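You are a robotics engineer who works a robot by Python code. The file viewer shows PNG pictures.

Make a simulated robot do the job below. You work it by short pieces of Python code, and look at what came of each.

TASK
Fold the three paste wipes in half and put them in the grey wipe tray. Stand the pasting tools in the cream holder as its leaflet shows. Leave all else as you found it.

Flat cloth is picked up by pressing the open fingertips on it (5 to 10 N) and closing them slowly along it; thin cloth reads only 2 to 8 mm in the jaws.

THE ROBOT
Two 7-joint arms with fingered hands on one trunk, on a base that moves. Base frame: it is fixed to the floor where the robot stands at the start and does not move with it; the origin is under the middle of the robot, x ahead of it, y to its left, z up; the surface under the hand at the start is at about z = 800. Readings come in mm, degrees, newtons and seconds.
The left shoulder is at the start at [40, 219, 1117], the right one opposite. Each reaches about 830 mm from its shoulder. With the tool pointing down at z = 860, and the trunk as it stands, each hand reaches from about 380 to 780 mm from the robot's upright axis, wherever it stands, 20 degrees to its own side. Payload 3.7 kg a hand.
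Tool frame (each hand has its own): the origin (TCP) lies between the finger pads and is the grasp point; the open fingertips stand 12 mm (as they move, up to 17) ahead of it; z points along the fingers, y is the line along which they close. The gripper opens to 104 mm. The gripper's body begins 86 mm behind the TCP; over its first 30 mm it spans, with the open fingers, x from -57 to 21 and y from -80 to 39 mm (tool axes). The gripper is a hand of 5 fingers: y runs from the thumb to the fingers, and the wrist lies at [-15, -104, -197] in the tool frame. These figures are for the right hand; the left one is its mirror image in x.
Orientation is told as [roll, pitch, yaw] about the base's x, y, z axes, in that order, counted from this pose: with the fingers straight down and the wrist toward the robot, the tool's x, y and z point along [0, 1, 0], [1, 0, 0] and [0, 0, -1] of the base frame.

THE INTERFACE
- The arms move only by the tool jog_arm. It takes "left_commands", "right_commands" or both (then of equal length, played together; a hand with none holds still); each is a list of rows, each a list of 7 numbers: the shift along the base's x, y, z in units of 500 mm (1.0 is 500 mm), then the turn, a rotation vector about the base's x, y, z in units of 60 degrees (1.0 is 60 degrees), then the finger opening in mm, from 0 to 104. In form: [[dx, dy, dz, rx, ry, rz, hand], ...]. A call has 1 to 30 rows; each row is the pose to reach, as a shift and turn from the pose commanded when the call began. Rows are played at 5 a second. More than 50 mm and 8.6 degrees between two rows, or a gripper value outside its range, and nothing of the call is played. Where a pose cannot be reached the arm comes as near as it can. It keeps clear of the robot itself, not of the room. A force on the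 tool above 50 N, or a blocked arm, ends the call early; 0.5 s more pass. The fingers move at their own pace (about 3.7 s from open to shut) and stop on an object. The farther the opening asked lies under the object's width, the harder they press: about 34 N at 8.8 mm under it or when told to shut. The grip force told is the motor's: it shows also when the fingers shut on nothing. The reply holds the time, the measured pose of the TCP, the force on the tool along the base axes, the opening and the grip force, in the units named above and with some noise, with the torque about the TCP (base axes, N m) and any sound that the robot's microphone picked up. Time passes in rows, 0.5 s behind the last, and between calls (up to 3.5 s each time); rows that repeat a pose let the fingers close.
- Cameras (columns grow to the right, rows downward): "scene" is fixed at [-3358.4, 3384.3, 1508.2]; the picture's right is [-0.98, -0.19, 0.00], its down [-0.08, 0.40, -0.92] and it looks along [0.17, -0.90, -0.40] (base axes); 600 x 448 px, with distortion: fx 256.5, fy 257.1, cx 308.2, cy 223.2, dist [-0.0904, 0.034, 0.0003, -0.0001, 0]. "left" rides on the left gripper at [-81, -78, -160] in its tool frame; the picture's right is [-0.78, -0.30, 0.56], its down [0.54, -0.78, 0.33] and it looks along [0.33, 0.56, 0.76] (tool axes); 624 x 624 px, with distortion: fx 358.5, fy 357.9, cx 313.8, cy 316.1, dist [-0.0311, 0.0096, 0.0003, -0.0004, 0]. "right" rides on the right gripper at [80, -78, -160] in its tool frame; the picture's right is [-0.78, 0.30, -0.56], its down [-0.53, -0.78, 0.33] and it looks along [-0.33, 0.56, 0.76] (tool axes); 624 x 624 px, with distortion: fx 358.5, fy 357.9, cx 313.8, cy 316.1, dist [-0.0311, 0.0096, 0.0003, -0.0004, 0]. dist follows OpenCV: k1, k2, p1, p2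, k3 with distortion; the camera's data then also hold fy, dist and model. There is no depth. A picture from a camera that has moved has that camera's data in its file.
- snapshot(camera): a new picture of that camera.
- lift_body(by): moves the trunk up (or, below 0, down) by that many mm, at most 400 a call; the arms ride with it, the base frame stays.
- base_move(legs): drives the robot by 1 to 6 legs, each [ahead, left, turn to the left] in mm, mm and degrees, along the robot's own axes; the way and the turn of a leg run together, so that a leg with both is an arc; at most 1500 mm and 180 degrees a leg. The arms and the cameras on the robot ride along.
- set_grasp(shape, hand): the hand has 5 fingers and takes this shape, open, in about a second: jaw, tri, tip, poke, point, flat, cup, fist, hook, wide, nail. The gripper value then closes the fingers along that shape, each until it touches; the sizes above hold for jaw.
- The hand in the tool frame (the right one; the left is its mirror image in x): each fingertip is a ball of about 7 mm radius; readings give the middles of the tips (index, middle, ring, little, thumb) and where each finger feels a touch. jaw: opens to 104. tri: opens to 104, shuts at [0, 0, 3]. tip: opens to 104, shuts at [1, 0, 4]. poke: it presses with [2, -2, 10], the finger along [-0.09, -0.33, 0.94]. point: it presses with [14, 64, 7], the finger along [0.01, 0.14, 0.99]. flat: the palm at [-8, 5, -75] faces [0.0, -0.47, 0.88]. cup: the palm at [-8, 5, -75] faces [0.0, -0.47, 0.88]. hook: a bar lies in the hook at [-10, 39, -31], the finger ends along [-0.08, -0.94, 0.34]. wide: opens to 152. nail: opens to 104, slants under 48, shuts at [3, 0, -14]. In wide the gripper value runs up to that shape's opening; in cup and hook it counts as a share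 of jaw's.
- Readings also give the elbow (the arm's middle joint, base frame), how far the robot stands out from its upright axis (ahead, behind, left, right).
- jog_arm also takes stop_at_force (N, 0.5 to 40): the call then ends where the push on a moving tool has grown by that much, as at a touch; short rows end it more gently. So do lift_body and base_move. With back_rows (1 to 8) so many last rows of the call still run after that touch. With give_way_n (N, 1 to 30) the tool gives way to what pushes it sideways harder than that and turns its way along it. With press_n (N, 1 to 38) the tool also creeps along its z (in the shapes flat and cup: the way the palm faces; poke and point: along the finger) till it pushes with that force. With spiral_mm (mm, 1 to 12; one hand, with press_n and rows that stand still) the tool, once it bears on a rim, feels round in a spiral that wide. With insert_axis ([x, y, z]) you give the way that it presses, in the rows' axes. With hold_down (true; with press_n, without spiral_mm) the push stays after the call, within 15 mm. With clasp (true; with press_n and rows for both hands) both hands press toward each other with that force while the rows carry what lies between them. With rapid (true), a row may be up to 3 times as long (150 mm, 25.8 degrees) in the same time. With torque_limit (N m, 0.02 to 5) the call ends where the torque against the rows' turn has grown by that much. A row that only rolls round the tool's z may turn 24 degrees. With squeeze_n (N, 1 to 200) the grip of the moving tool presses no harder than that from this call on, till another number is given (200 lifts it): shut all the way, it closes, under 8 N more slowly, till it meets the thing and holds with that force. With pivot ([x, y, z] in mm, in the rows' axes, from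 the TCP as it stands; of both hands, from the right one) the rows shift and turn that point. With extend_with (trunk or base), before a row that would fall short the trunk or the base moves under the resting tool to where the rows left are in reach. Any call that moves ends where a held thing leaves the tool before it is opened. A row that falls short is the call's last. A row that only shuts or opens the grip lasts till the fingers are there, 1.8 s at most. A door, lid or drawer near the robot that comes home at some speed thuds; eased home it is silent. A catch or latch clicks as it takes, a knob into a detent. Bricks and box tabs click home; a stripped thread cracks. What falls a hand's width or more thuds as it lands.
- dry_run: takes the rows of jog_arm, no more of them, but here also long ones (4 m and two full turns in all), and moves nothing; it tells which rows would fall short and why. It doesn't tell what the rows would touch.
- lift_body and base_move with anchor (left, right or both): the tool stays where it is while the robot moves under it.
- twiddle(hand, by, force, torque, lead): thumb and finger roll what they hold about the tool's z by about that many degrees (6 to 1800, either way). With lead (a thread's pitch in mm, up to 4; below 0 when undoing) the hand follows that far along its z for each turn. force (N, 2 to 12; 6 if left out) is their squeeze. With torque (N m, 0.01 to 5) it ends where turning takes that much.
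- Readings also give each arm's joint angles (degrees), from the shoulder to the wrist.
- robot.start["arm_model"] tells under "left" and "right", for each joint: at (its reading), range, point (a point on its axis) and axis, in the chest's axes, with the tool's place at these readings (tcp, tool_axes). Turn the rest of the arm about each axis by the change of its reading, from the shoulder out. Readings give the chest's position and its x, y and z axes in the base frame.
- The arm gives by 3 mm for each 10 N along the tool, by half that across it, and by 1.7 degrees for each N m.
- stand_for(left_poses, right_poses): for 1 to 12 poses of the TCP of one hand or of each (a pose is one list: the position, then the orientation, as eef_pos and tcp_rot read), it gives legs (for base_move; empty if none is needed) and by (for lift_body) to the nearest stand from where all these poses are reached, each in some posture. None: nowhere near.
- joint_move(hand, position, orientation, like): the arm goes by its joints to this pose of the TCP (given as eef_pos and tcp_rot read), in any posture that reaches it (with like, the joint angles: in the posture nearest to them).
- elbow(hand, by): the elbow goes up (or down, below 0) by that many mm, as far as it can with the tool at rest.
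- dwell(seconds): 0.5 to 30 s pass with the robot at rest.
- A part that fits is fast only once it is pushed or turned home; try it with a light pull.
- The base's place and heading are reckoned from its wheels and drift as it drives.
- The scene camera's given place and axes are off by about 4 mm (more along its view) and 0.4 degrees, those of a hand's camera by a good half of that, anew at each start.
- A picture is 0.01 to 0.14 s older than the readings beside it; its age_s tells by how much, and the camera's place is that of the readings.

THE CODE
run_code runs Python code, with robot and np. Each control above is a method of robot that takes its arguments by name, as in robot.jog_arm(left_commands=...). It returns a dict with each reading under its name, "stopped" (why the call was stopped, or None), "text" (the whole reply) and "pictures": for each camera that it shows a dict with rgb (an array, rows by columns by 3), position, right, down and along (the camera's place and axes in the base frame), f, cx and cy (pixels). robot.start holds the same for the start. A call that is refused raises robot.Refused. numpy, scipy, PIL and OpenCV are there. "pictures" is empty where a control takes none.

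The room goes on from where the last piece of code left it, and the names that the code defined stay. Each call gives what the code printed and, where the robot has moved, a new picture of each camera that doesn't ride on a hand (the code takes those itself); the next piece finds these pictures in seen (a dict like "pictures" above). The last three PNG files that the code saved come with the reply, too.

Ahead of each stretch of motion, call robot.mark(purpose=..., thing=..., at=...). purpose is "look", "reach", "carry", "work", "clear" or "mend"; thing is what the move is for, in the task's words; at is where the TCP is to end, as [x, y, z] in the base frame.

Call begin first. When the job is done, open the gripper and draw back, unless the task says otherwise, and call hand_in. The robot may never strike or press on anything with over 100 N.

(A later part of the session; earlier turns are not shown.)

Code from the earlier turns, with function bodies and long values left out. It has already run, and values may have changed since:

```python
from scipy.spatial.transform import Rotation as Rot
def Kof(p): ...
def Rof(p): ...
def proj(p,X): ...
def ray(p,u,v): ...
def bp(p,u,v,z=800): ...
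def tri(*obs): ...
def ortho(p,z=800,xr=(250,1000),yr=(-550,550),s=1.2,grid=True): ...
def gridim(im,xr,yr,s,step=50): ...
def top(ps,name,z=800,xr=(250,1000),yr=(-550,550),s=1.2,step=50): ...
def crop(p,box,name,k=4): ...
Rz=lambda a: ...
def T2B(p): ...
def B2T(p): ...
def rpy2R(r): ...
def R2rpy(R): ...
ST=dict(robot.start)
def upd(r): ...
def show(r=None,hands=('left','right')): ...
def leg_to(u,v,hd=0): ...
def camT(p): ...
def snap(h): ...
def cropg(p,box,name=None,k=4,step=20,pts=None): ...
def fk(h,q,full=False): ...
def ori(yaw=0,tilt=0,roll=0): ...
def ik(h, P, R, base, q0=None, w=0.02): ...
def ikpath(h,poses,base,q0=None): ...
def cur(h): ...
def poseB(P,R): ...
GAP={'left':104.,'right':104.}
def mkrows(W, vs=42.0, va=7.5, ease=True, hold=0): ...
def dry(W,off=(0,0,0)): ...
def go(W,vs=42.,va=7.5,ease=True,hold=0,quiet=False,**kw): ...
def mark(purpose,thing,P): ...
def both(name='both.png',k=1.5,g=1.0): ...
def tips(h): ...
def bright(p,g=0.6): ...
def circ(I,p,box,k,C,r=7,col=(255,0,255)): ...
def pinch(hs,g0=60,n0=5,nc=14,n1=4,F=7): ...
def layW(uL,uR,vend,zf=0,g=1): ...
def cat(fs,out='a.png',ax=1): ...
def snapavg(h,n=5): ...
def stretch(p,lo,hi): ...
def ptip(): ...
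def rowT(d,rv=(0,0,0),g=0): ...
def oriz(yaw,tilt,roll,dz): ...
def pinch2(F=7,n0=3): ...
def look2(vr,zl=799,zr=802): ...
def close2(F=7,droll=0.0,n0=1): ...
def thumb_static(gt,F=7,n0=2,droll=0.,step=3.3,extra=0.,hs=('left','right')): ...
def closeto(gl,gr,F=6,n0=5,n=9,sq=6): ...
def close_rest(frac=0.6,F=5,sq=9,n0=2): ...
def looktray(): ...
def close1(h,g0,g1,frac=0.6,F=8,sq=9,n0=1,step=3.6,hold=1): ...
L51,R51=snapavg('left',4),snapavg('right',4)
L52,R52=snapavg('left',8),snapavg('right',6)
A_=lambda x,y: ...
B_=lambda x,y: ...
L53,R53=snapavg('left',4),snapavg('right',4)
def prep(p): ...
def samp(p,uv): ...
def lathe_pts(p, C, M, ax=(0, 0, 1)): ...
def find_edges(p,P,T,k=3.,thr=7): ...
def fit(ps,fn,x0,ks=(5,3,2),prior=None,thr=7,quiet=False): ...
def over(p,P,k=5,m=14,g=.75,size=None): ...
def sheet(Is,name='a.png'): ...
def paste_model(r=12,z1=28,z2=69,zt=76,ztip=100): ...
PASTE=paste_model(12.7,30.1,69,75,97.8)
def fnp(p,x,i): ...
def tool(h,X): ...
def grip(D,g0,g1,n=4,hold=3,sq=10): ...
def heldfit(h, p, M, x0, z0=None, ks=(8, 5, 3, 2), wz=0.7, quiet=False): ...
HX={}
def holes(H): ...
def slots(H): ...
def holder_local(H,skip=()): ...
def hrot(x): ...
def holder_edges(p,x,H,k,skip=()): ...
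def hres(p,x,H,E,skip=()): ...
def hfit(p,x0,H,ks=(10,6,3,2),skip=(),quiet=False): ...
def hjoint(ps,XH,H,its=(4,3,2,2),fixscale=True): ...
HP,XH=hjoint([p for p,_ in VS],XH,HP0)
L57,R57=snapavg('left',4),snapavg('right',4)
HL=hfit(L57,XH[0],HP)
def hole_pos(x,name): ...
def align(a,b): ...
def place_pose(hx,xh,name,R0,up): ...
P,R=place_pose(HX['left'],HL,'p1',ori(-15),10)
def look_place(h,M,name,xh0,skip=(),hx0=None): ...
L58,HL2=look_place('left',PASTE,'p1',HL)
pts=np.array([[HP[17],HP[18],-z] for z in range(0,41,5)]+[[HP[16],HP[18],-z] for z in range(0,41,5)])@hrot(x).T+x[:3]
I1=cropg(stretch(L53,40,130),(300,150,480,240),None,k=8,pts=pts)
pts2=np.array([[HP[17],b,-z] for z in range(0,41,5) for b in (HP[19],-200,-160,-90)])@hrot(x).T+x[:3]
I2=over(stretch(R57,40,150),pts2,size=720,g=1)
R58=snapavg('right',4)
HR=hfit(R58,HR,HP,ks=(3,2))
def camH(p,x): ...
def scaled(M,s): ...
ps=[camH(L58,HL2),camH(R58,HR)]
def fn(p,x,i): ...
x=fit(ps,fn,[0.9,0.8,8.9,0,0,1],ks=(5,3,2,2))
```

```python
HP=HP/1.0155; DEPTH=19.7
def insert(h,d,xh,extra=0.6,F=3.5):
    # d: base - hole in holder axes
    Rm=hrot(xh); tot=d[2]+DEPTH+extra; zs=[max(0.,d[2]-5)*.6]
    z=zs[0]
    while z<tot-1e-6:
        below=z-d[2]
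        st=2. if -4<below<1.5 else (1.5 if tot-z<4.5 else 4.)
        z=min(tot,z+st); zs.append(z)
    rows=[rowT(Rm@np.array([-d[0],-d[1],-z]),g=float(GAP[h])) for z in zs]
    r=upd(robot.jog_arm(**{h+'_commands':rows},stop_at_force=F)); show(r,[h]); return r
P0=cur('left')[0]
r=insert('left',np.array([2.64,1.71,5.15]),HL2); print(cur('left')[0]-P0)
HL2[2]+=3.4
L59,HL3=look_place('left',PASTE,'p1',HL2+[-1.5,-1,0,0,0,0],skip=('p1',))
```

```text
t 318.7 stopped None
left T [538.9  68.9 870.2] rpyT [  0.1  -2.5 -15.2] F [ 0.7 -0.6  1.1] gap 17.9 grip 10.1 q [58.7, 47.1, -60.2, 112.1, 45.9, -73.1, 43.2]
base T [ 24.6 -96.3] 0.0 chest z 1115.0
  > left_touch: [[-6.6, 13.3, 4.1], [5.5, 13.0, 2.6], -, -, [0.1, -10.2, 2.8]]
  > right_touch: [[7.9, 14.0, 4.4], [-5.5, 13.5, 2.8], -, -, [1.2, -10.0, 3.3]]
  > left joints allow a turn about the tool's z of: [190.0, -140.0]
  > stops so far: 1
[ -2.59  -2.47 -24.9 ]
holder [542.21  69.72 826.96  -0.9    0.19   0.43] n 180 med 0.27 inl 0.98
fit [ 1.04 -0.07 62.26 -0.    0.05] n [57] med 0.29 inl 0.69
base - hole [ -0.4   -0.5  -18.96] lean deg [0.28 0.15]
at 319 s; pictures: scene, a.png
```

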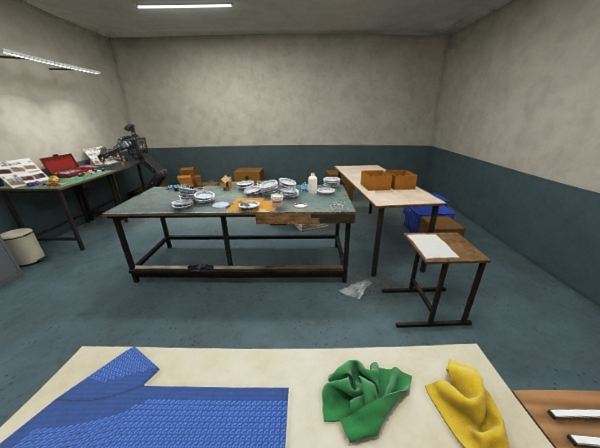

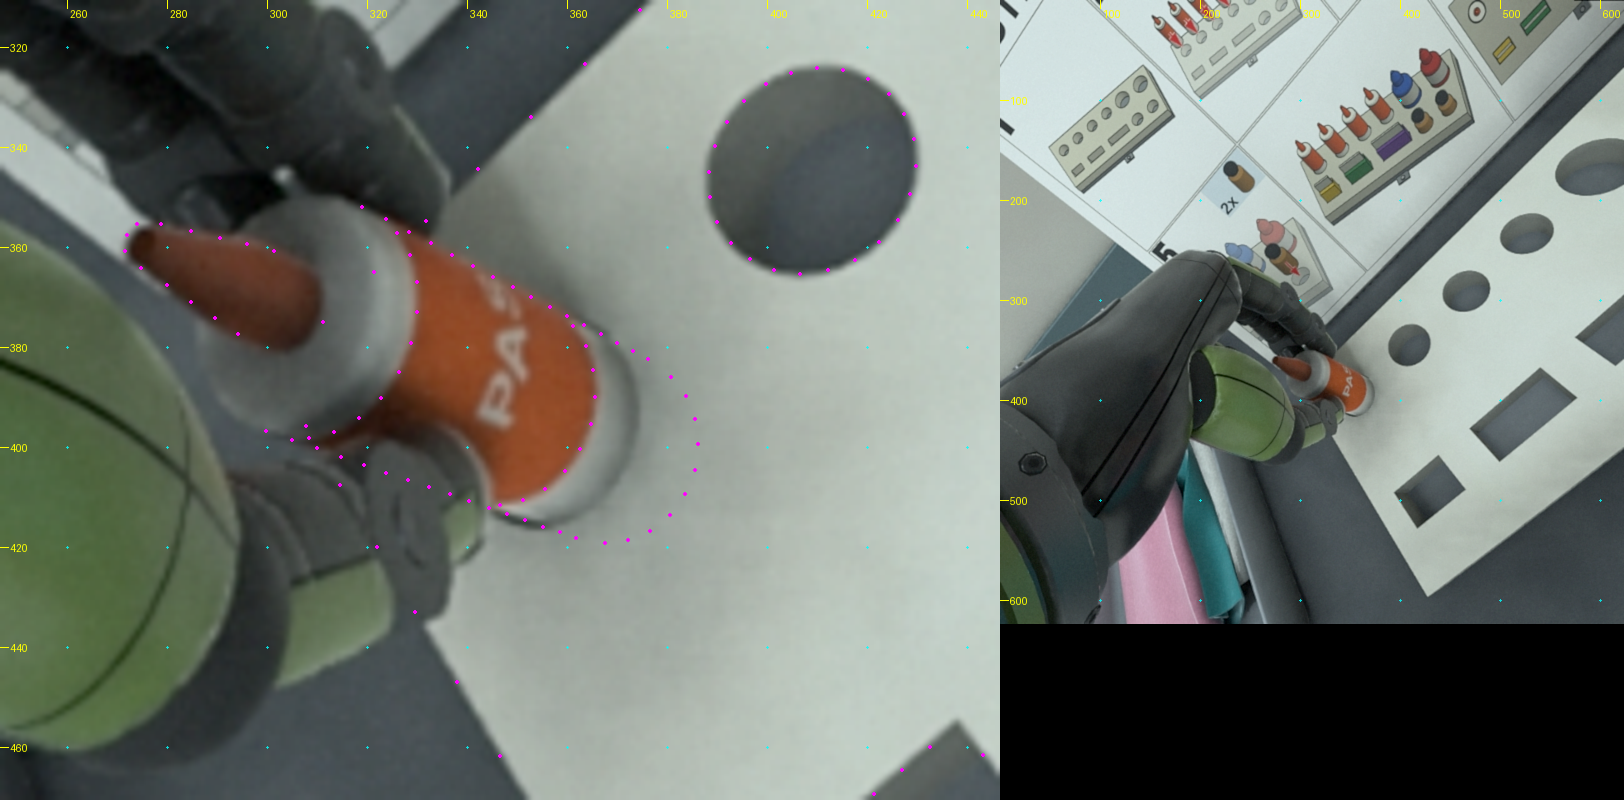

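```python
def release(h,g,n=3):
    g0=ST[h+'_finger_gap']; rows=[rowT((0,0,0),g=float(x)) for x in np.linspace(g0+3,g,n)]
    r=upd(robot.jog_arm(**{h+'_commands':rows})); GAP[h]=g; return r
def rescale_pose(p,x,s):
    x=x.copy(); x[:3]=p['position']+(x[:3]-p['position'])/s; return x
HR=hfit(R58,rescale_pose(R58,HR,1.0155),HP,ks=(3,2))
Pl,Rl=cur('left')
mark('clear','paste bottle',(430,215,970))
release('left',38)
go({'left':[(Pl+[0,0,30],Rl,40),(Pl+[-4,6,62],ori(-17),44),((490,150,965),ori(-30),44),((430,215,970),ori(-40),44)]},vs=32,quiet=True)
P,R=place_pose(HX['right'],HR,'p2',ori(25),9); print(P,R2rpy(R))
mark('carry','paste bottle',P-[0,0,29])
go({'right':[(P+[-22,-40,52],R,12),(P+[-3,-5,22],R,12),(P,R,12)]},vs=32)
R60,HR2=look_place('right',PASTE,'p2',HR,skip=('p1',))
```

```text
holder [551.1   70.28 832.25  -0.83  -1.01  -0.03] n 254 med 0.07 inl 0.99
[544.8   20.48 906.07] [-0.53 -4.23 25.04]
t 325.8 stopped None
right T [545.   19.3 905.6] rpyT [-0.7 -4.3 25.2] F [-0.1  0.5 -1. ] gap 21.1 grip 10.6 q [95.5, 5.9, -100.3, 88.1, 56.6, -61.3, 69.5]
base T [ 24.6 -96.3] 0.0 chest z 1115.1
  > right_touch: [[6.9, 14.4, 2.9], [-5.9, 12.8, 3.0], -, -, [1.1, -10.1, 3.3]]
  > right joints allow a turn about the tool's z of: [80.0, -100.0]
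  > stops so far: 1
holder [547.91  71.28 830.42  -0.72  -0.88  -0.11] n 198 med 0.24 inl 0.98
fit [ 1.34  1.81 64.95  0.01  0.06] n [66] med 0.21 inl 0.87
base - hole [ 3.71 -2.65 10.39] lean deg [-0.68  0.6 ]
at 326 s; pictures: scene, a.png
```

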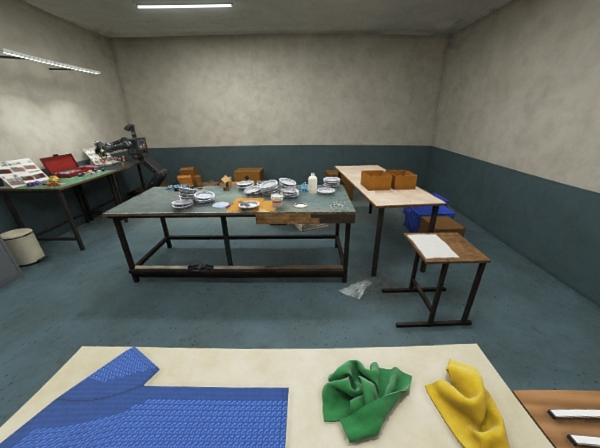

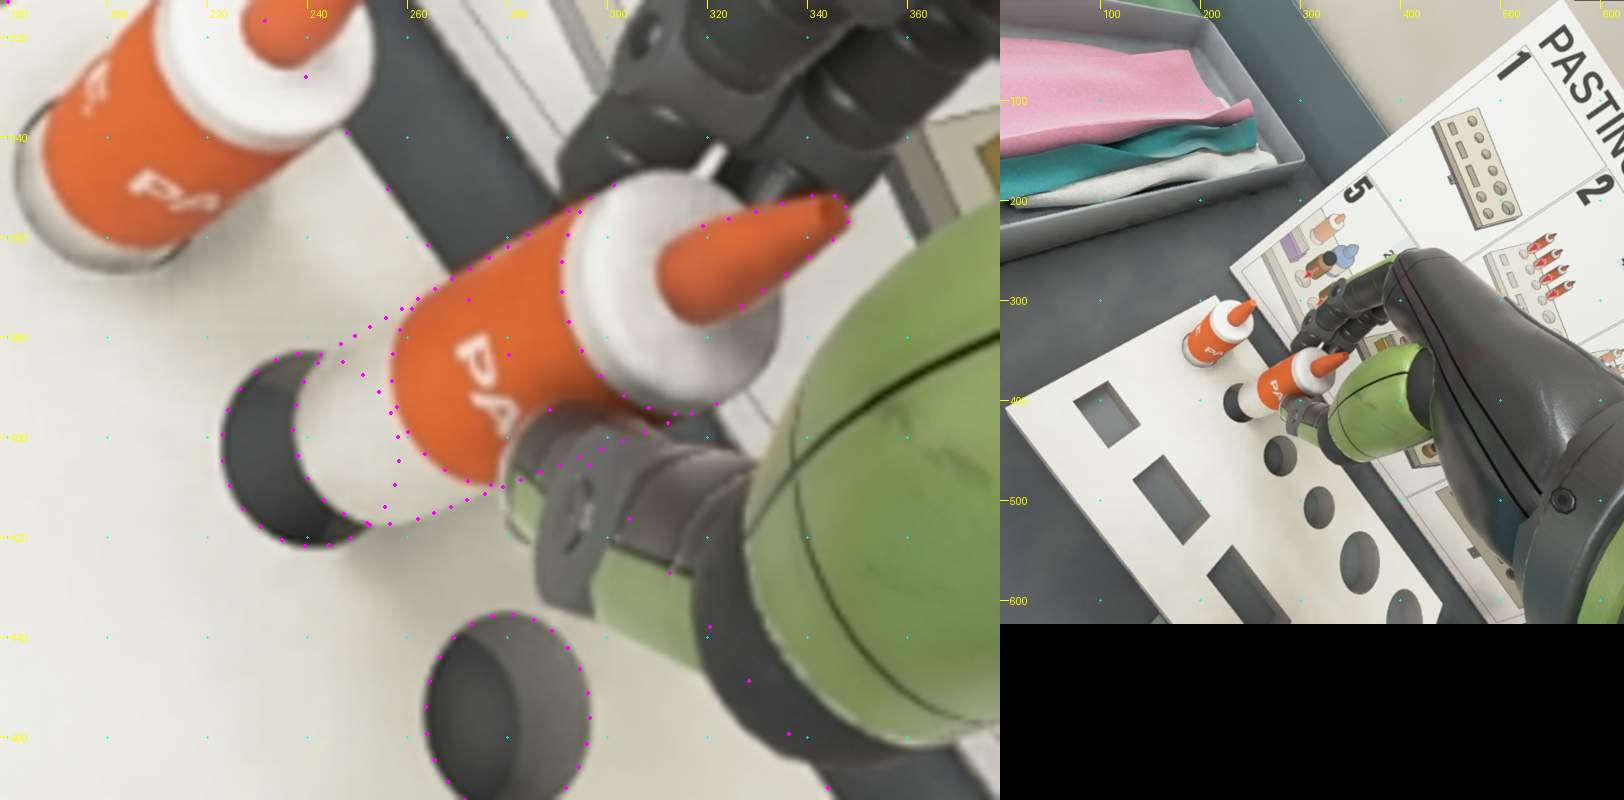

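```python
L60=snapavg('left',6); HLp=hfit(L60,HL3,HP,ks=(8,5,3,2),skip=('p1',))
def twoview(pa,xa,pb,xb,M,name,d0,free_scale=True,ks=(4,3,2,2)):
    ps=[camH(pa,xa),camH(pb,xb)]; c=hole_pos(np.zeros(6),name)
    def fn(p,x,i): return lathe_pts(p,c+x[:3],scaled(M,x[5]),(x[3],x[4],1))
    x=fit(ps,fn,np.r_[d0,0,0,1],ks=ks,prior=None if free_scale else (lambda y:(y[5]-1)*1e3)); print('scale %.4f'%x[5])
    sheet([over(p,fn(p,x,0)[0],size=700,m=25) for p in ps],'a.png'); return x
x=twoview(R60,HR2,L60,HLp,PASTE,'p2',[3.7,-2.6,10.4])
```

```text
holder [542.18  67.9  827.46  -1.02   0.14   0.31] n 297 med 0.09 inl 1.0
fit [ 3.21 -2.5  11.73 -0.02  0.01  1.  ] n [66, 67] med 0.18 inl 0.89
scale 1.0021
at 326 s; pictures: a.png
```

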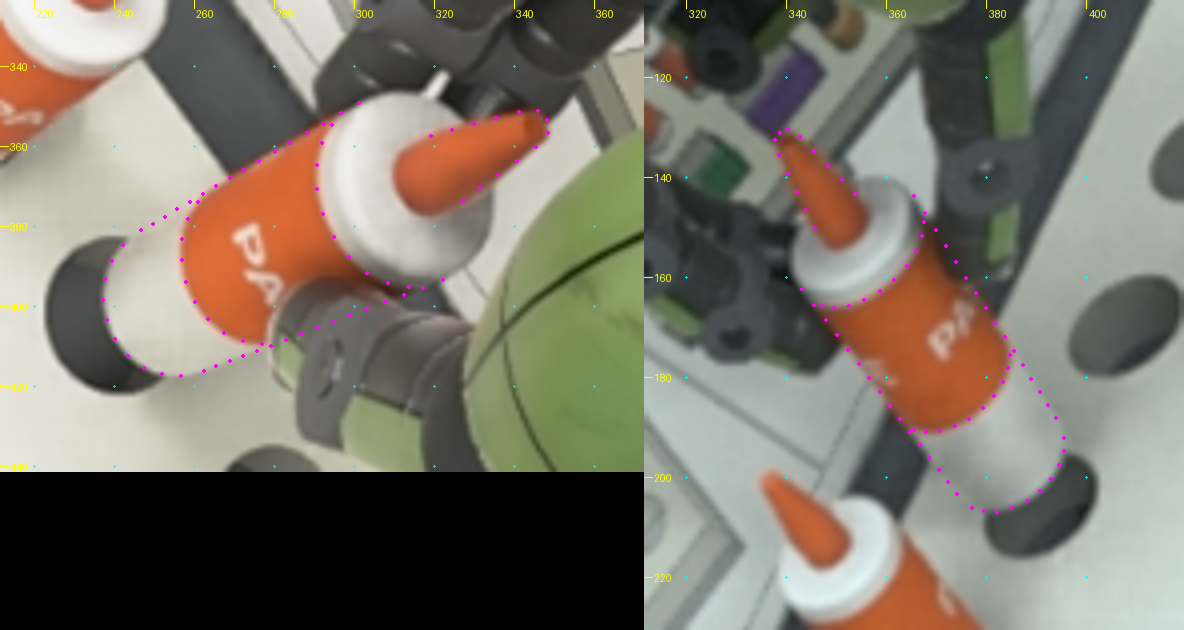

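```python
P0=cur('right')[0]
r=insert('right',np.array([3.3,-2.5,11.5]),HR2); print(cur('right')[0]-P0)
R61,HR3=look_place('right',PASTE,'p2',HR2,skip=('p1','p2'))
# leaflet plane and tools in holder frame (from L51 / L50)
xh51=hfit(L51,rescale_pose(L51,XH[0],1.0155),HP,ks=(3,2))
TL={'blue':(665.4,-423.8,891.7),'red':(577.3,-369.4,892.1),'D':(495,-351.6,899.5),'C':(571.6,-255.4,899.6),'jar1':(407.4,-262,855.3),'jar2':bp(*B_(962,180),855),'purple':(487.3,-245.8,863),'green':(735.7,-396,863)}
TH_={k:Rz(-xh51[3])@(np.array(v)-xh51[:3]) for k,v in TL.items()}
TR={k:Rz(HR[3])@v+HR[:3] for k,v in TH_.items()}
for k,v in TR.items(): print(k,v.round(1))
bl=bp(L52,634/1.5,327/1.5,799); d=ray(L52,108/1.5,377/1.5); tl=L52['position']+d*(bl[1]+2-L52['position'][1])/d[1]; print('leaflet',bl,tl)
```

```text
t 328.2 stopped None
right T [542.1  22.1 874.7] rpyT [-0.6 -4.3 25.2] F [ 0.   0.6 -0.8] gap 20.3 grip 10.2 q [92.1, 5.2, -101.9, 87.7, 52.5, -60.1, 71.7]
base T [ 24.6 -96.3] 0.0 chest z 1115.2
  > right_touch: [[7.2, 14.9, 3.8], [-5.2, 13.2, 2.8], -, -, [-0.7, -9.1, 2.7]]
  > right joints allow a turn about the tool's z of: [80.0, -100.0]
  > stops so far: 1
[ -2.94   2.78 -30.9 ]
holder [547.37  71.98 830.32  -0.68  -0.83  -0.12] n 169 med 0.25 inl 0.98
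fit [ 1.13  0.69 64.94  0.    0.07] n [57] med 0.24 inl 0.76
base - hole [ -0.18  -1.1  -20.42] lean deg [0.42 0.62]
holder [544.37  65.68 828.41  -0.94   0.39  -0.07] n 178 med 0.07 inl 0.99
blue [ 673.1 -419.   895.5]
red [ 584.9 -364.7  895.9]
D [ 502.6 -347.1  903.3]
C [ 579.  -250.7  903.4]
jar1 [ 414.8 -257.7  859.1]
jar2 [ 443.9 -334.4  858.8]
purple [ 494.6 -241.3  866.8]
green [ 743.3 -391.   866.8]
leaflet [624.21 108.86 799.  ] [ 771.49  110.86 1062.31]
at 328 s; pictures: scene, a.png
```

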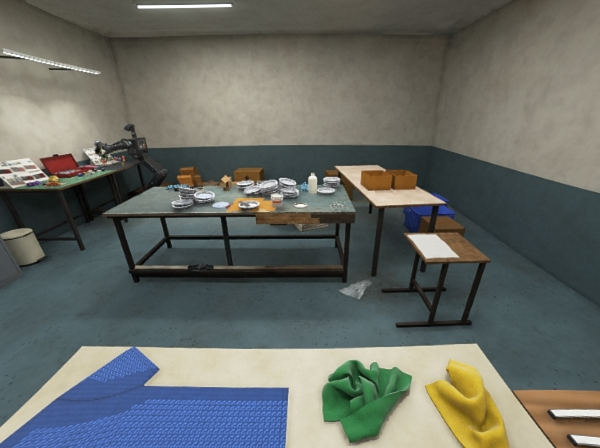

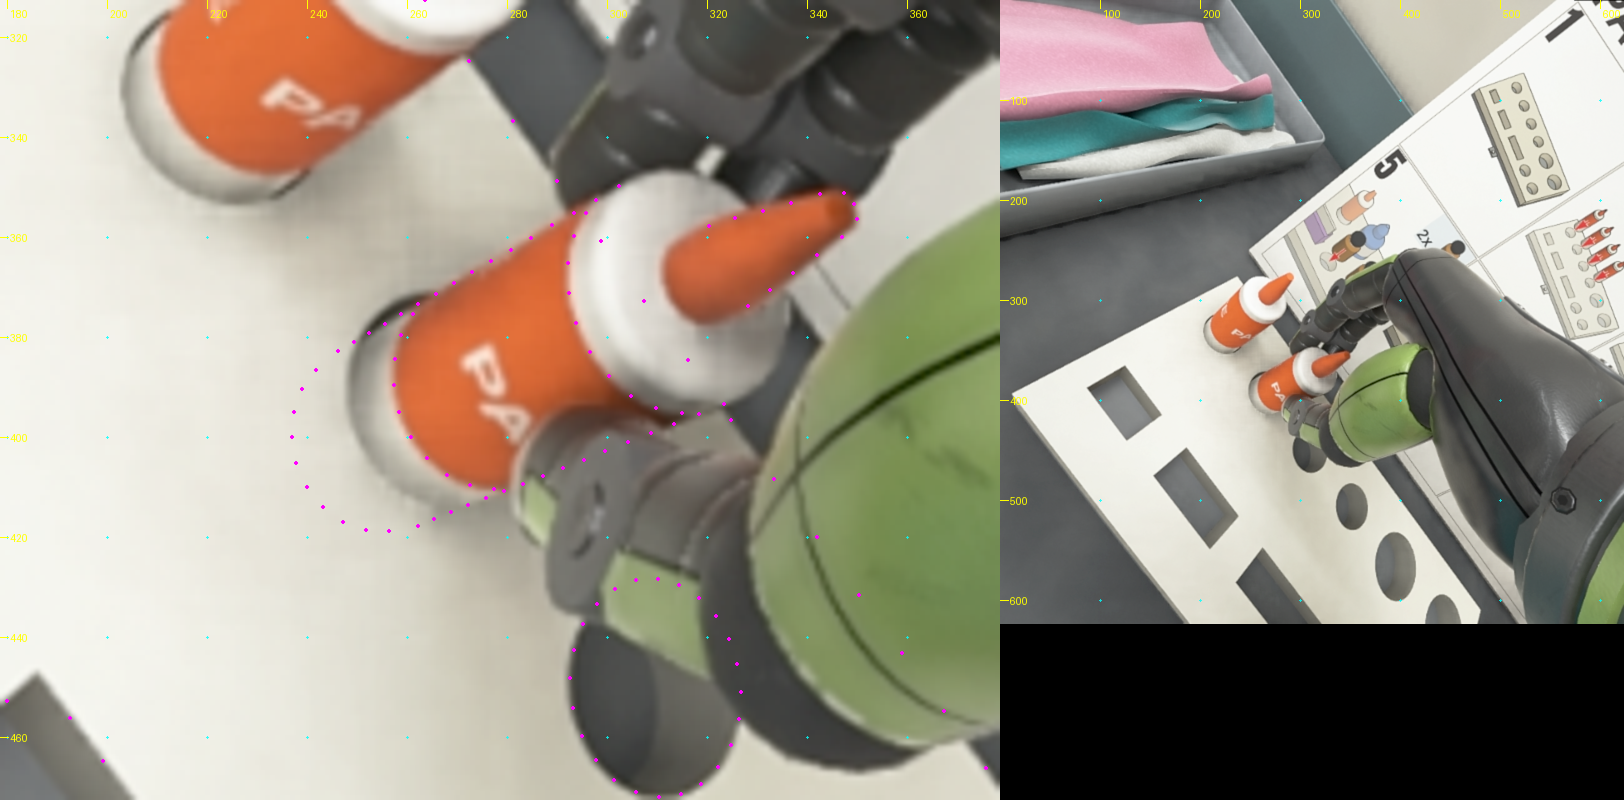

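```python
GC={'right':np.array([1.5,4.6]),'left':np.array([1.0,3.2])}
def grasp_xy(h,X,R): return np.array(X[:2])-(R@np.r_[GC[h],0])[:2]
Pr,Rr=cur('right')
mark('clear','paste bottle',Pr+[0,-10,62])
release('right',38)
R=ori(12); xy=grasp_xy('right',TR['C'],R)
mark('reach','paste bottle',np.r_[xy,866])
go({'right':[(Pr+[0,0,30],Rr,40),(Pr+[2,-12,62],ori(24),44),((xy[0]-8,xy[1]+70,950),ori(15),44),(np.r_[xy,932],R,44)]},vs=36)
R62=snapavg('right',4)
def standfit(p,M,x0,ks=(8,5,3,2),wz=0.15):
    fn=lambda p,x,i: lathe_pts(p,x[:3],M)
    x=fit([p],fn,x0,ks=ks,prior=lambda y:wz*(y[2]-x0[2]))
    sheet([over(p,fn(p,x,0)[0],size=624,m=30),cropg(bright(p,.75),(0,0,624,624),None,k=1,step=100)],'a.png'); return x
XC=standfit(R62,PASTE,np.r_[TR['C'][:2],803])
```

```text
t 332.7 stopped None
right T [ 574.1 -253.1  932.1] rpyT [ 0.8 -0.4 11.8] F [-0.1  0.6 -0.5] gap 41.0 grip 0.0 q [99.5, 45.2, -100.1, 102.7, 66.7, -59.8, 54.3]
base T [ 24.6 -96.3] 0.0 chest z 1114.7
  > right joints allow a turn about the tool's z of: [160.0, -130.0]
  > stops so far: 1
fit [ 580.9  -255.45  797.16] n [75] med 0.39 inl 0.79
at 333 s; pictures: scene, a.png
```

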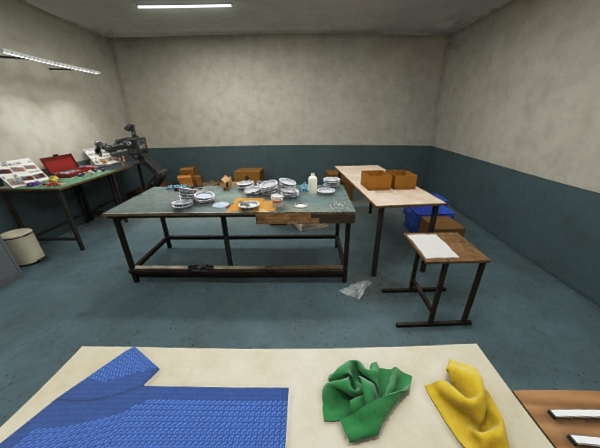

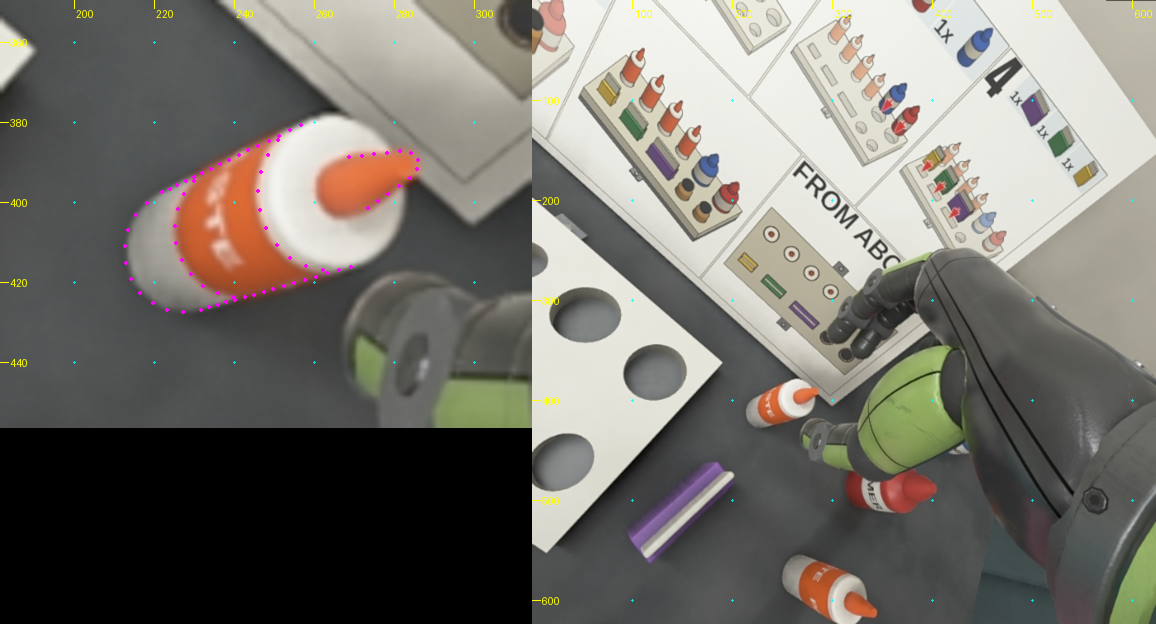

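```python
UPV={'right':hrot(HR3)[:,2],'left':hrot(HLp)[:,2]}; print(UPV)
def standfit(h,p,M,x0,ks=(8,5,3,2),wz=0.15,pic=True):
    fn=lambda p,x,i: lathe_pts(p,x[:3],M,(x[3],x[4],1))
    x=fit([p],fn,np.r_[x0[:3],UPV[h][:2]],ks=ks,prior=lambda y:np.r_[wz*(y[2]-x0[2]),(y[3:5]-UPV[h][:2])*60])
    if pic: sheet([over(p,fn(p,x,0)[0],size=624,m=30),cropg(bright(p,.75),(0,0,624,624),None,k=1,step=100)],'a.png')
    return x
def at_h(x,hh): return x[:3]+hh*np.array([x[3],x[4],1])
XC=standfit('right',R62,PASTE,XC+[0,0,4],pic=False)
def pick(h,M,x,R,hg,g_open,g_shut,sq=10,thing='',tol=4,vs=22):
    xy=grasp_xy(h,at_h(x,hg-3),R); P=np.r_[xy,x[2]+hg]; P0,_=cur(h)
    mark('reach',thing,P)
    go({h:[(np.r_[xy,max(P[2]+25,(P[2]+P0[2])/2+8)],R,g_open),(P,R,g_open)]},vs=vs,quiet=True)
    p=snapavg(h,3); x=standfit(h,p,M,x,ks=(5,3,2)); t=tool(h,at_h(x,hg-3)); e=np.r_[t[:2]-GC[h],0]; print('in tool',t,'err',e)
    if np.linalg.norm(e)>tol: print('NOT CLOSED'); return x,None
    n=max(3,int((g_open-g_shut)/4.8)); grip({h:cur(h)[1]@e},g_open,g_shut,n=n,hold=2,sq=sq)
    return x,np.r_[tool(h,x[:3]),0,0]
XC,hx=pick('right',PASTE,XC,ori(12),64,41,12,thing='paste bottle')
if hx is not None:
    p=snapavg('right',3); HX['right'],pts=heldfit('right',p,PASTE,hx,hx[2]); over(p,pts,size=700,m=40).save('b.png')
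```

```text
{'right': array([-0.01,  0.  ,  1.  ]), 'left': array([ 0.  , -0.01,  1.  ])}
fit [ 580.09 -254.85  802.06   -0.02    0.01] n [75] med 0.16 inl 0.94
fit [ 578.78 -254.    801.11   -0.02    0.01] n [75] med 0.24 inl 0.9
in tool [1.72 3.76 3.68] err [ 0.22 -0.84  0.  ]
t 336.7 stopped None
right T [ 573.4 -256.4  866.2] rpyT [-0.1 -0.1 12.3] F [ 0.5  0.6 -0.6] gap 22.2 grip 7.0 q [93.3, 44.6, -103.8, 102.1, 58.3, -54.6, 58.1]
base T [ 24.6 -96.3] 0.0 chest z 1113.8
  > right_touch: [[6.9, 12.6, 4.1], [-5.6, 13.6, 3.3], -, -, [-0.7, -10.1, 2.3]]
  > right joints allow a turn about the tool's z of: [160.0, -130.0]
  > stops so far: 1
right [[8.5, 17.9, 4.5], [-8.6, 18.2, 3.5], [0.1, -16.2, 2.0]]
fit [ 0.24  5.06 65.1   0.01 -0.01] n [70] med 0.22 inl 0.86
at 337 s; pictures: scene, a.png, b.png
```

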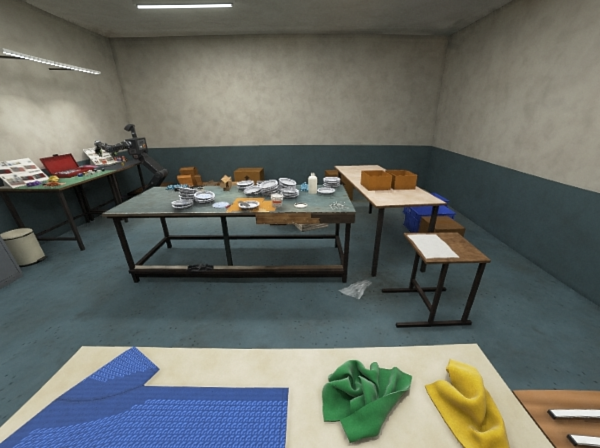

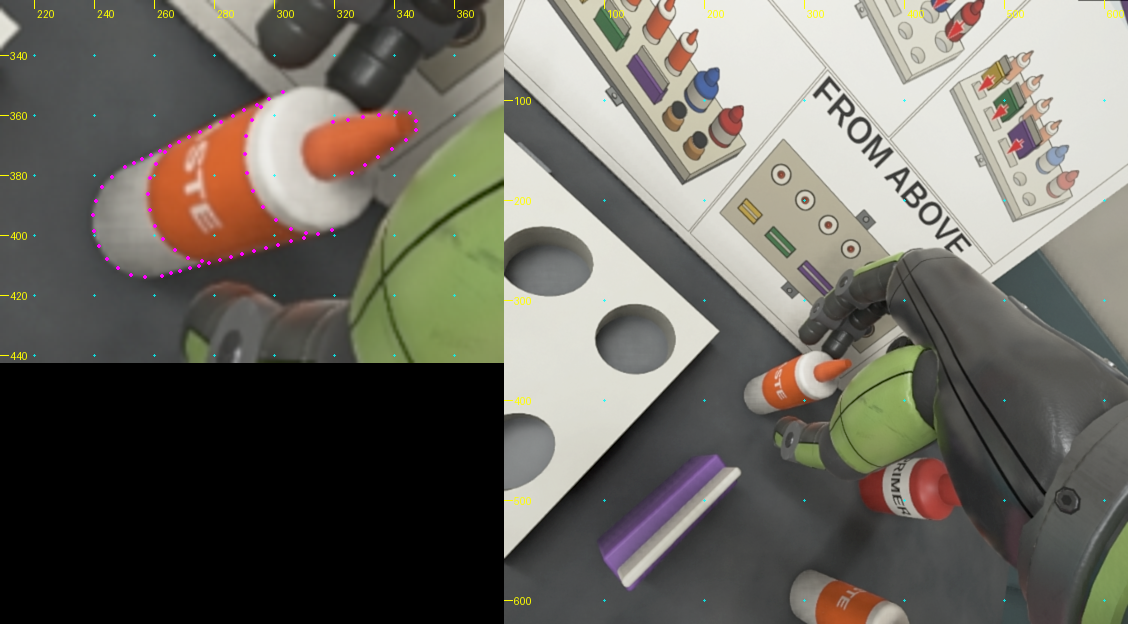

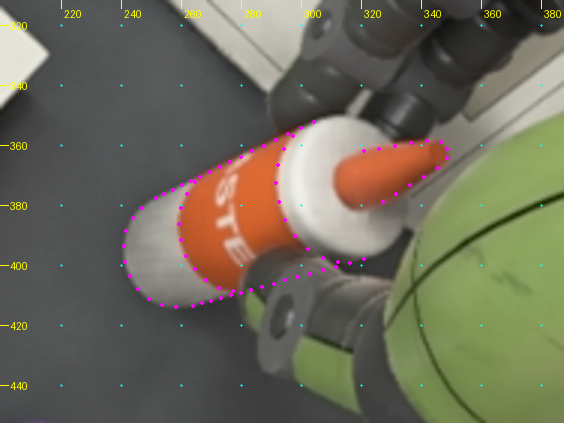

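```python
P0,R0=cur('right')
P,R=place_pose(HX['right'],HR3,'p3',ori(15),9)
mark('carry','paste bottle',P-[0,0,29])
go({'right':[(P0+[0,0,36],R0,12),(P0+[-6,35,62],R0,12),(P+[3,-45,24],R,12),(P,R,12)]},vs=34)
R63,HR4=look_place('right',PASTE,'p3',HR3,skip=('p1','p2'))
L63=snapavg('left',4); HLp=hfit(L63,HLp,HP,ks=(3,2),skip=('p1','p2'))
def dcur(h,xh,name):
    P,R=cur(h); return hrot(xh).T@(P+R@HX[h][:3]-hole_pos(xh,name))
import shutil; shutil.copy('a.png','b.png')
x=twoview(R63,HR4,L63,HLp,PASTE,'p3',dcur('right',HR4,'p3'))
```

```text
t 339.0 stopped None
right T [541.5 -21.7 904.1] rpyT [ 0.   0.  14.2] F [ 0.5  0.3 -0.9] gap 21.4 grip 10.0 q [96.1, 9.4, -99.7, 91.1, 59.5, -68.9, 76.3]
base T [ 24.6 -96.3] 0.0 chest z 1114.1
  > right_touch: [[6.3, 13.3, 4.7], [-5.7, 13.7, 4.2], -, -, [-0.6, -10.3, 2.3]]
  > right joints allow a turn about the tool's z of: [90.0, -120.0]
  > stops so far: 1
holder [548.13  71.4  830.33  -0.69  -0.89  -0.14] n 216 med 0.18 inl 0.98
fit [ 1.35  5.15 65.16 -0.   -0.02] n [66] med 0.27 inl 0.82
base - hole [-0.74  1.37  8.42] lean deg [-0.08 -0.62]
holder [542.09  67.59 827.64  -1.04   0.11   0.29] n 264 med 0.08 inl 1.0
fit [-0.52  1.42  7.9   0.   -0.01  1.  ] n [66, 69] med 0.2 inl 0.88
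scale 0.9956
at 339 s; pictures: scene, b.png, a.png
```

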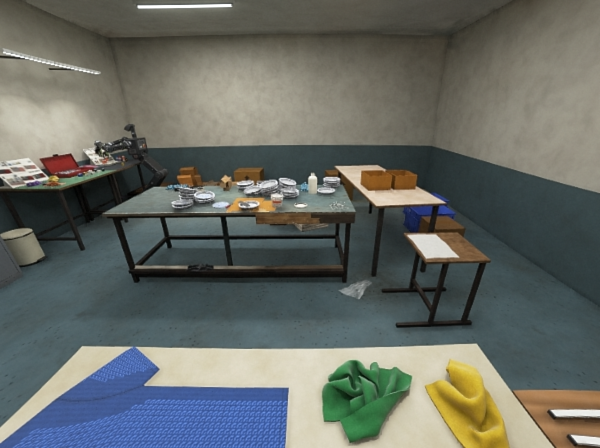

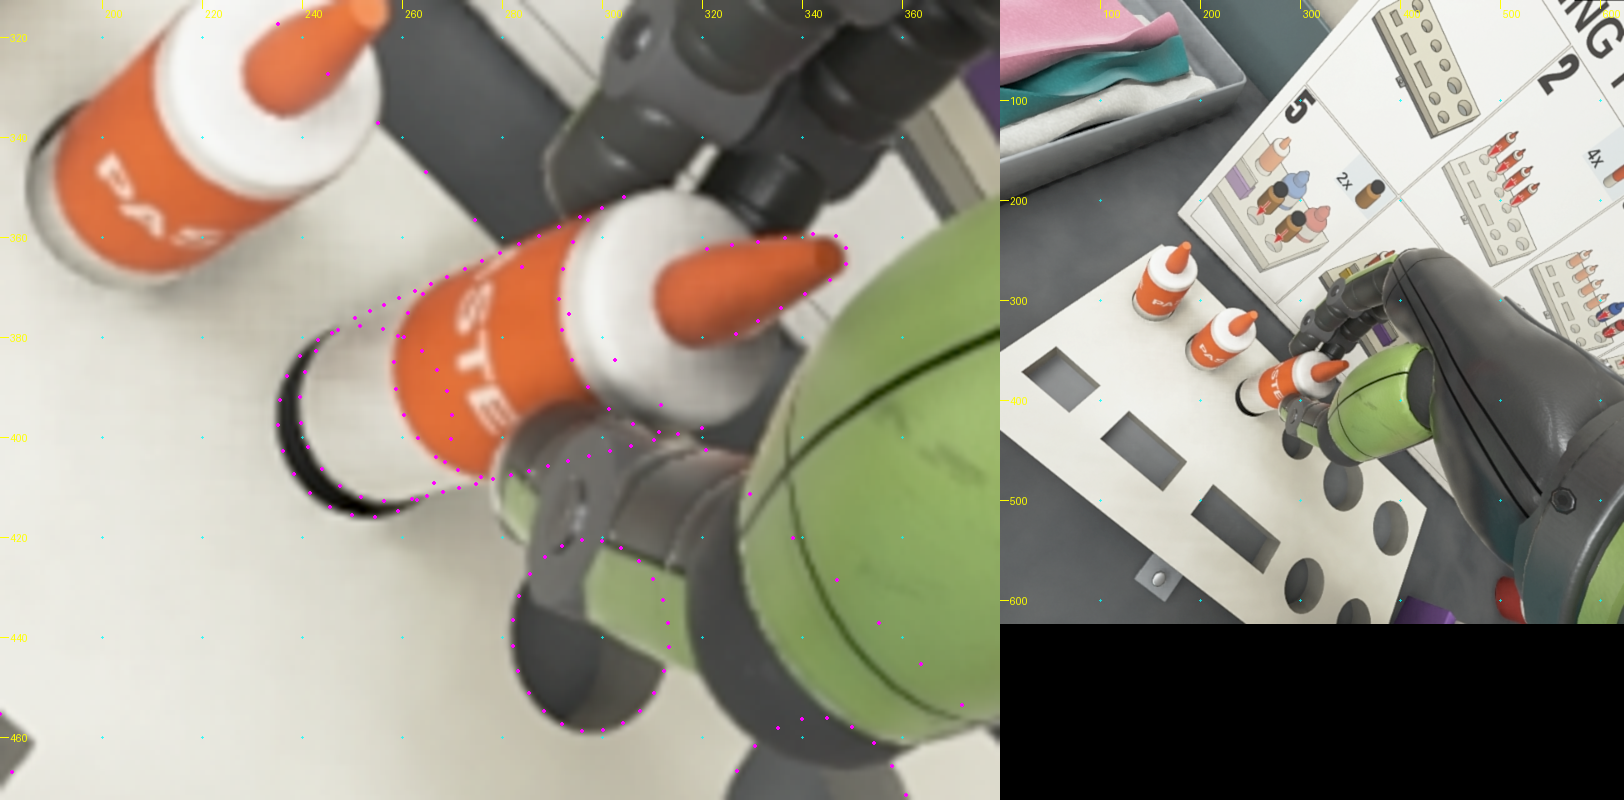

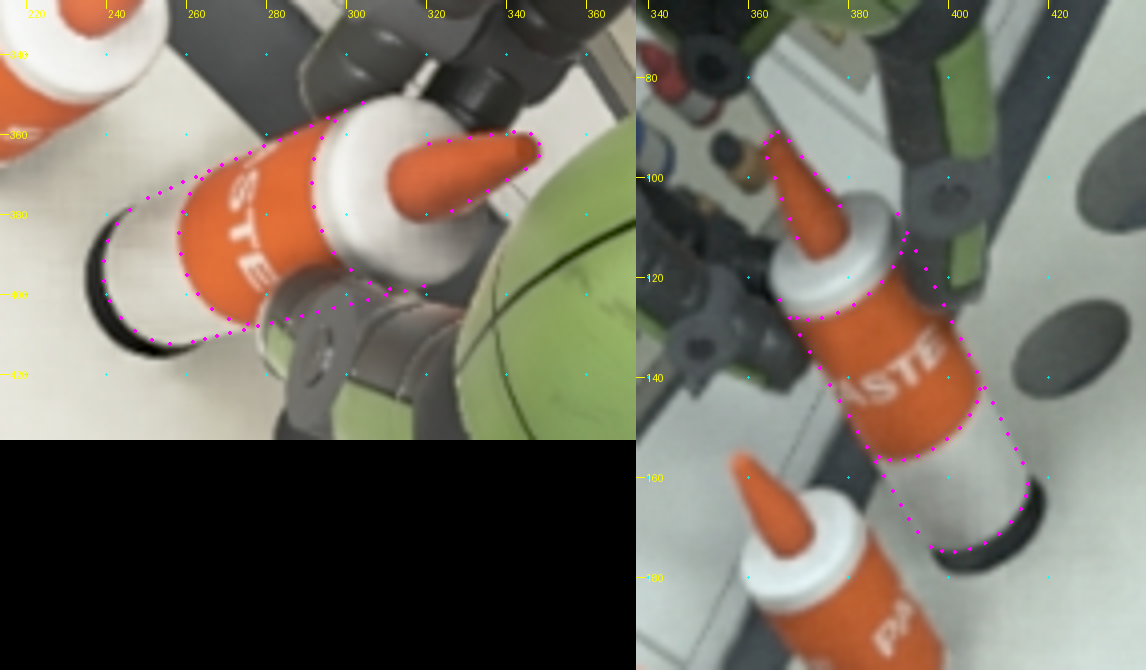

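```python
def seat(h,d,xh,extra=0.8):
    P0=cur(h)[0]; r=insert(h,np.array(d,float),xh,extra); dz=P0[2]-cur(h)[0][2]; depth=dz-d[2]; print('depth %.1f'%depth); return depth>17.5
ok=seat('right',(-0.6,1.4,8.1),HR4)
if ok:
    Pr,Rr=cur('right'); mark('clear','paste bottle',Pr+[0,-10,62]); release('right',38)
    R=ori(35); xy=grasp_xy('right',TR['D']+[0,-4,0],R)
    mark('reach','paste bottle',np.r_[xy,866])
    go({'right':[(Pr+[0,0,30],Rr,40),(Pr+[0,-12,62],ori(15),44),((xy[0]+8,xy[1]+80,952),ori(29),44),(np.r_[xy,932],R,44)]},vs=38)
    R64=snapavg('right',4); XD=standfit('right',R64,PASTE,np.r_[TR['D'][:2]+[0,-4],802])
```

```text
t 341.3 stopped None
right T [542.8 -22.6 876.4] rpyT [ 0.1 -0.1 14.3] F [-0.4  0.8  1. ] gap 21.4 grip 10.7 q [93.0, 9.2, -101.1, 90.4, 56.1, -67.2, 77.4]
base T [ 24.6 -96.3] 0.0 chest z 1114.2
  > right_touch: [[7.2, 13.1, 3.2], [-6.0, 13.2, 3.5], -, -, [0.3, -9.9, 2.0]]
  > right joints allow a turn about the tool's z of: [90.0, -120.0]
  > stops so far: 1
depth 19.6
t 346.5 stopped None
right T [ 500.  -354.4  932.3] rpyT [-0.2 -0.2 34. ] F [ 0.2  0.6 -0.4] gap 43.7 grip 0.1 q [98.1, 69.8, -97.1, 111.8, 86.5, -52.6, 10.0]
base T [ 24.6 -96.3] 0.0 chest z 1115.6
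  > right joints allow a turn about the tool's z of: [160.0, -170.0]
  > stops so far: 1
fit [ 502.37 -353.23  802.16   -0.02    0.01] n [75] med 0.15 inl 0.9
at 347 s; pictures: scene, a.png
```

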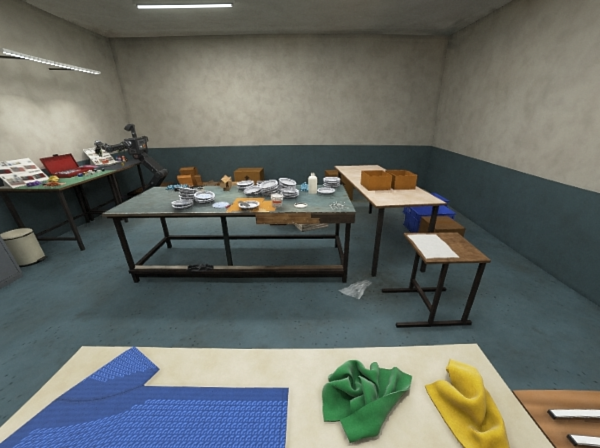

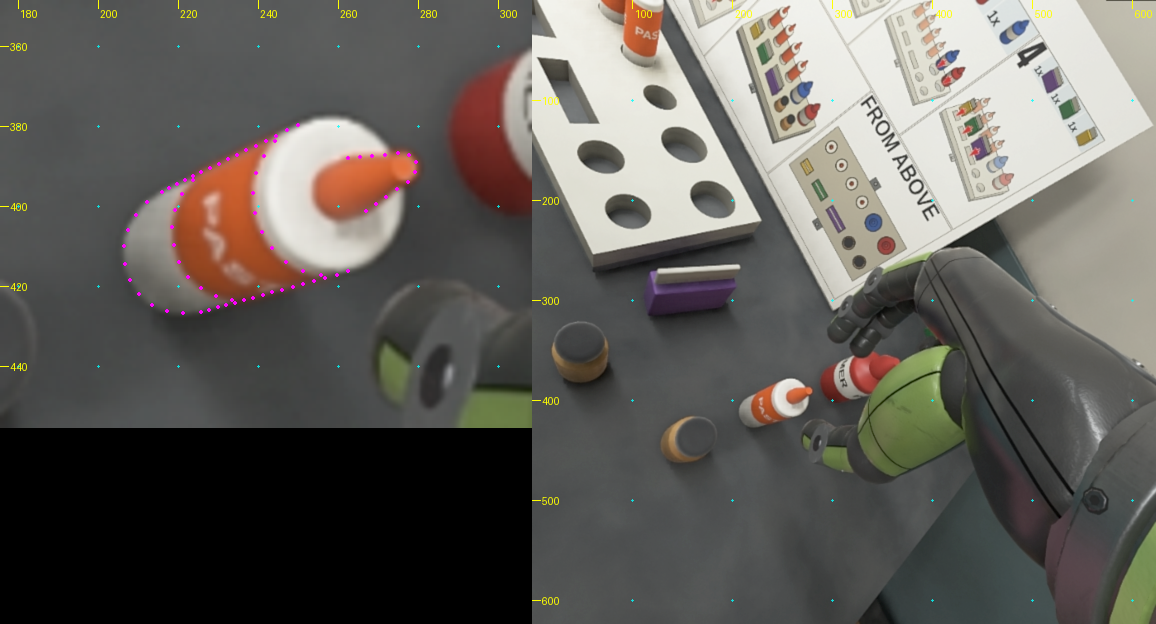

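```python
XD,hx=pick('right',PASTE,XD,ori(35),64,41,12,thing='paste bottle')
if hx is not None:
    p=snapavg('right',3); HX['right'],pts=heldfit('right',p,PASTE,hx,hx[2])
    P0,R0=cur('right'); P,R=place_pose(HX['right'],HR4,'p4',ori(18),9)
    mark('carry','paste bottle',P-[0,0,29])
    go({'right':[(P0+[0,0,48],R0,12),(P0+[8,50,88],ori(31),12),(P+[-14,-110,50],R,12),(P+[-2,-16,20],R,12),(P,R,12)]},vs=36)
    R65,HR5=look_place('right',PASTE,'p4',HR4,skip=('p1','p2','p3')); shutil.copy('a.png','b.png')
    L65=snapavg('left',4); HLp=hfit(L65,HLp,HP,ks=(3,2),skip=('p1','p2','p3'))
    x=twoview(R65,HR5,L65,HLp,PASTE,'p4',dcur('right',HR5,'p4'))
```

```text
fit [ 501.51 -352.57  799.55   -0.02    0.01] n [75] med 0.18 inl 0.88
in tool [1.74 4.65 4.66] err [0.24 0.05 0.  ]
t 350.9 stopped None
right T [ 497.8 -355.9  865.7] rpyT [ 0.3 -0.1 35.4] F [ 0.1  0.8 -0.1] gap 19.1 grip 9.9 q [91.3, 69.4, -101.8, 110.4, 81.7, -43.0, 8.5]
base T [ 24.6 -96.3] 0.0 chest z 1116.9
  > right_touch: [[6.9, 13.3, 3.8], [-5.8, 13.3, 4.3], -, -, [0.6, -10.1, 2.9]]
  > right joints allow a turn about the tool's z of: [150.0, -170.0]
  > stops so far: 1
right [[8.9, 18.0, 3.7], [-8.9, 16.0, 4.4], [-0.7, -15.1, 3.4]]
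fit [-0.55  4.34 66.16  0.02 -0.  ] n [70] med 0.21 inl 0.86
t 354.2 stopped None
right T [541.1 -69.1 905.5] rpyT [ 0.1  0.  18.3] F [ 0.6  0.3 -0.7] gap 19.1 grip 10.0 q [95.9, 18.8, -99.3, 97.9, 59.5, -65.7, 70.3]
base T [ 24.6 -96.3] 0.0 chest z 1114.8
  > right_touch: [[5.8, 12.6, 3.7], [-5.9, 12.9, 3.3], -, -, [0.6, -10.4, 3.2]]
  > right joints allow a turn about the tool's z of: [120.0, -130.0]
  > stops so far: 1
holder [548.92  70.39 829.71  -0.77  -0.78  -0.2 ] n 192 med 0.2 inl 0.98
fit [-0.97  4.34 66.2   0.03 -0.  ] n [66] med 0.25 inl 0.85
base - hole [-1.48 -0.99  9.16] lean deg [0.09 1.29]
holder [542.24  67.85 827.26  -1.03   0.14   0.28] n 238 med 0.09 inl 0.98
fit [-1.52 -0.92  9.25  0.    0.02  1.  ] n [67, 69] med 0.26 inl 0.85
scale 0.9973
at 354 s; pictures: scene, b.png, a.png
```

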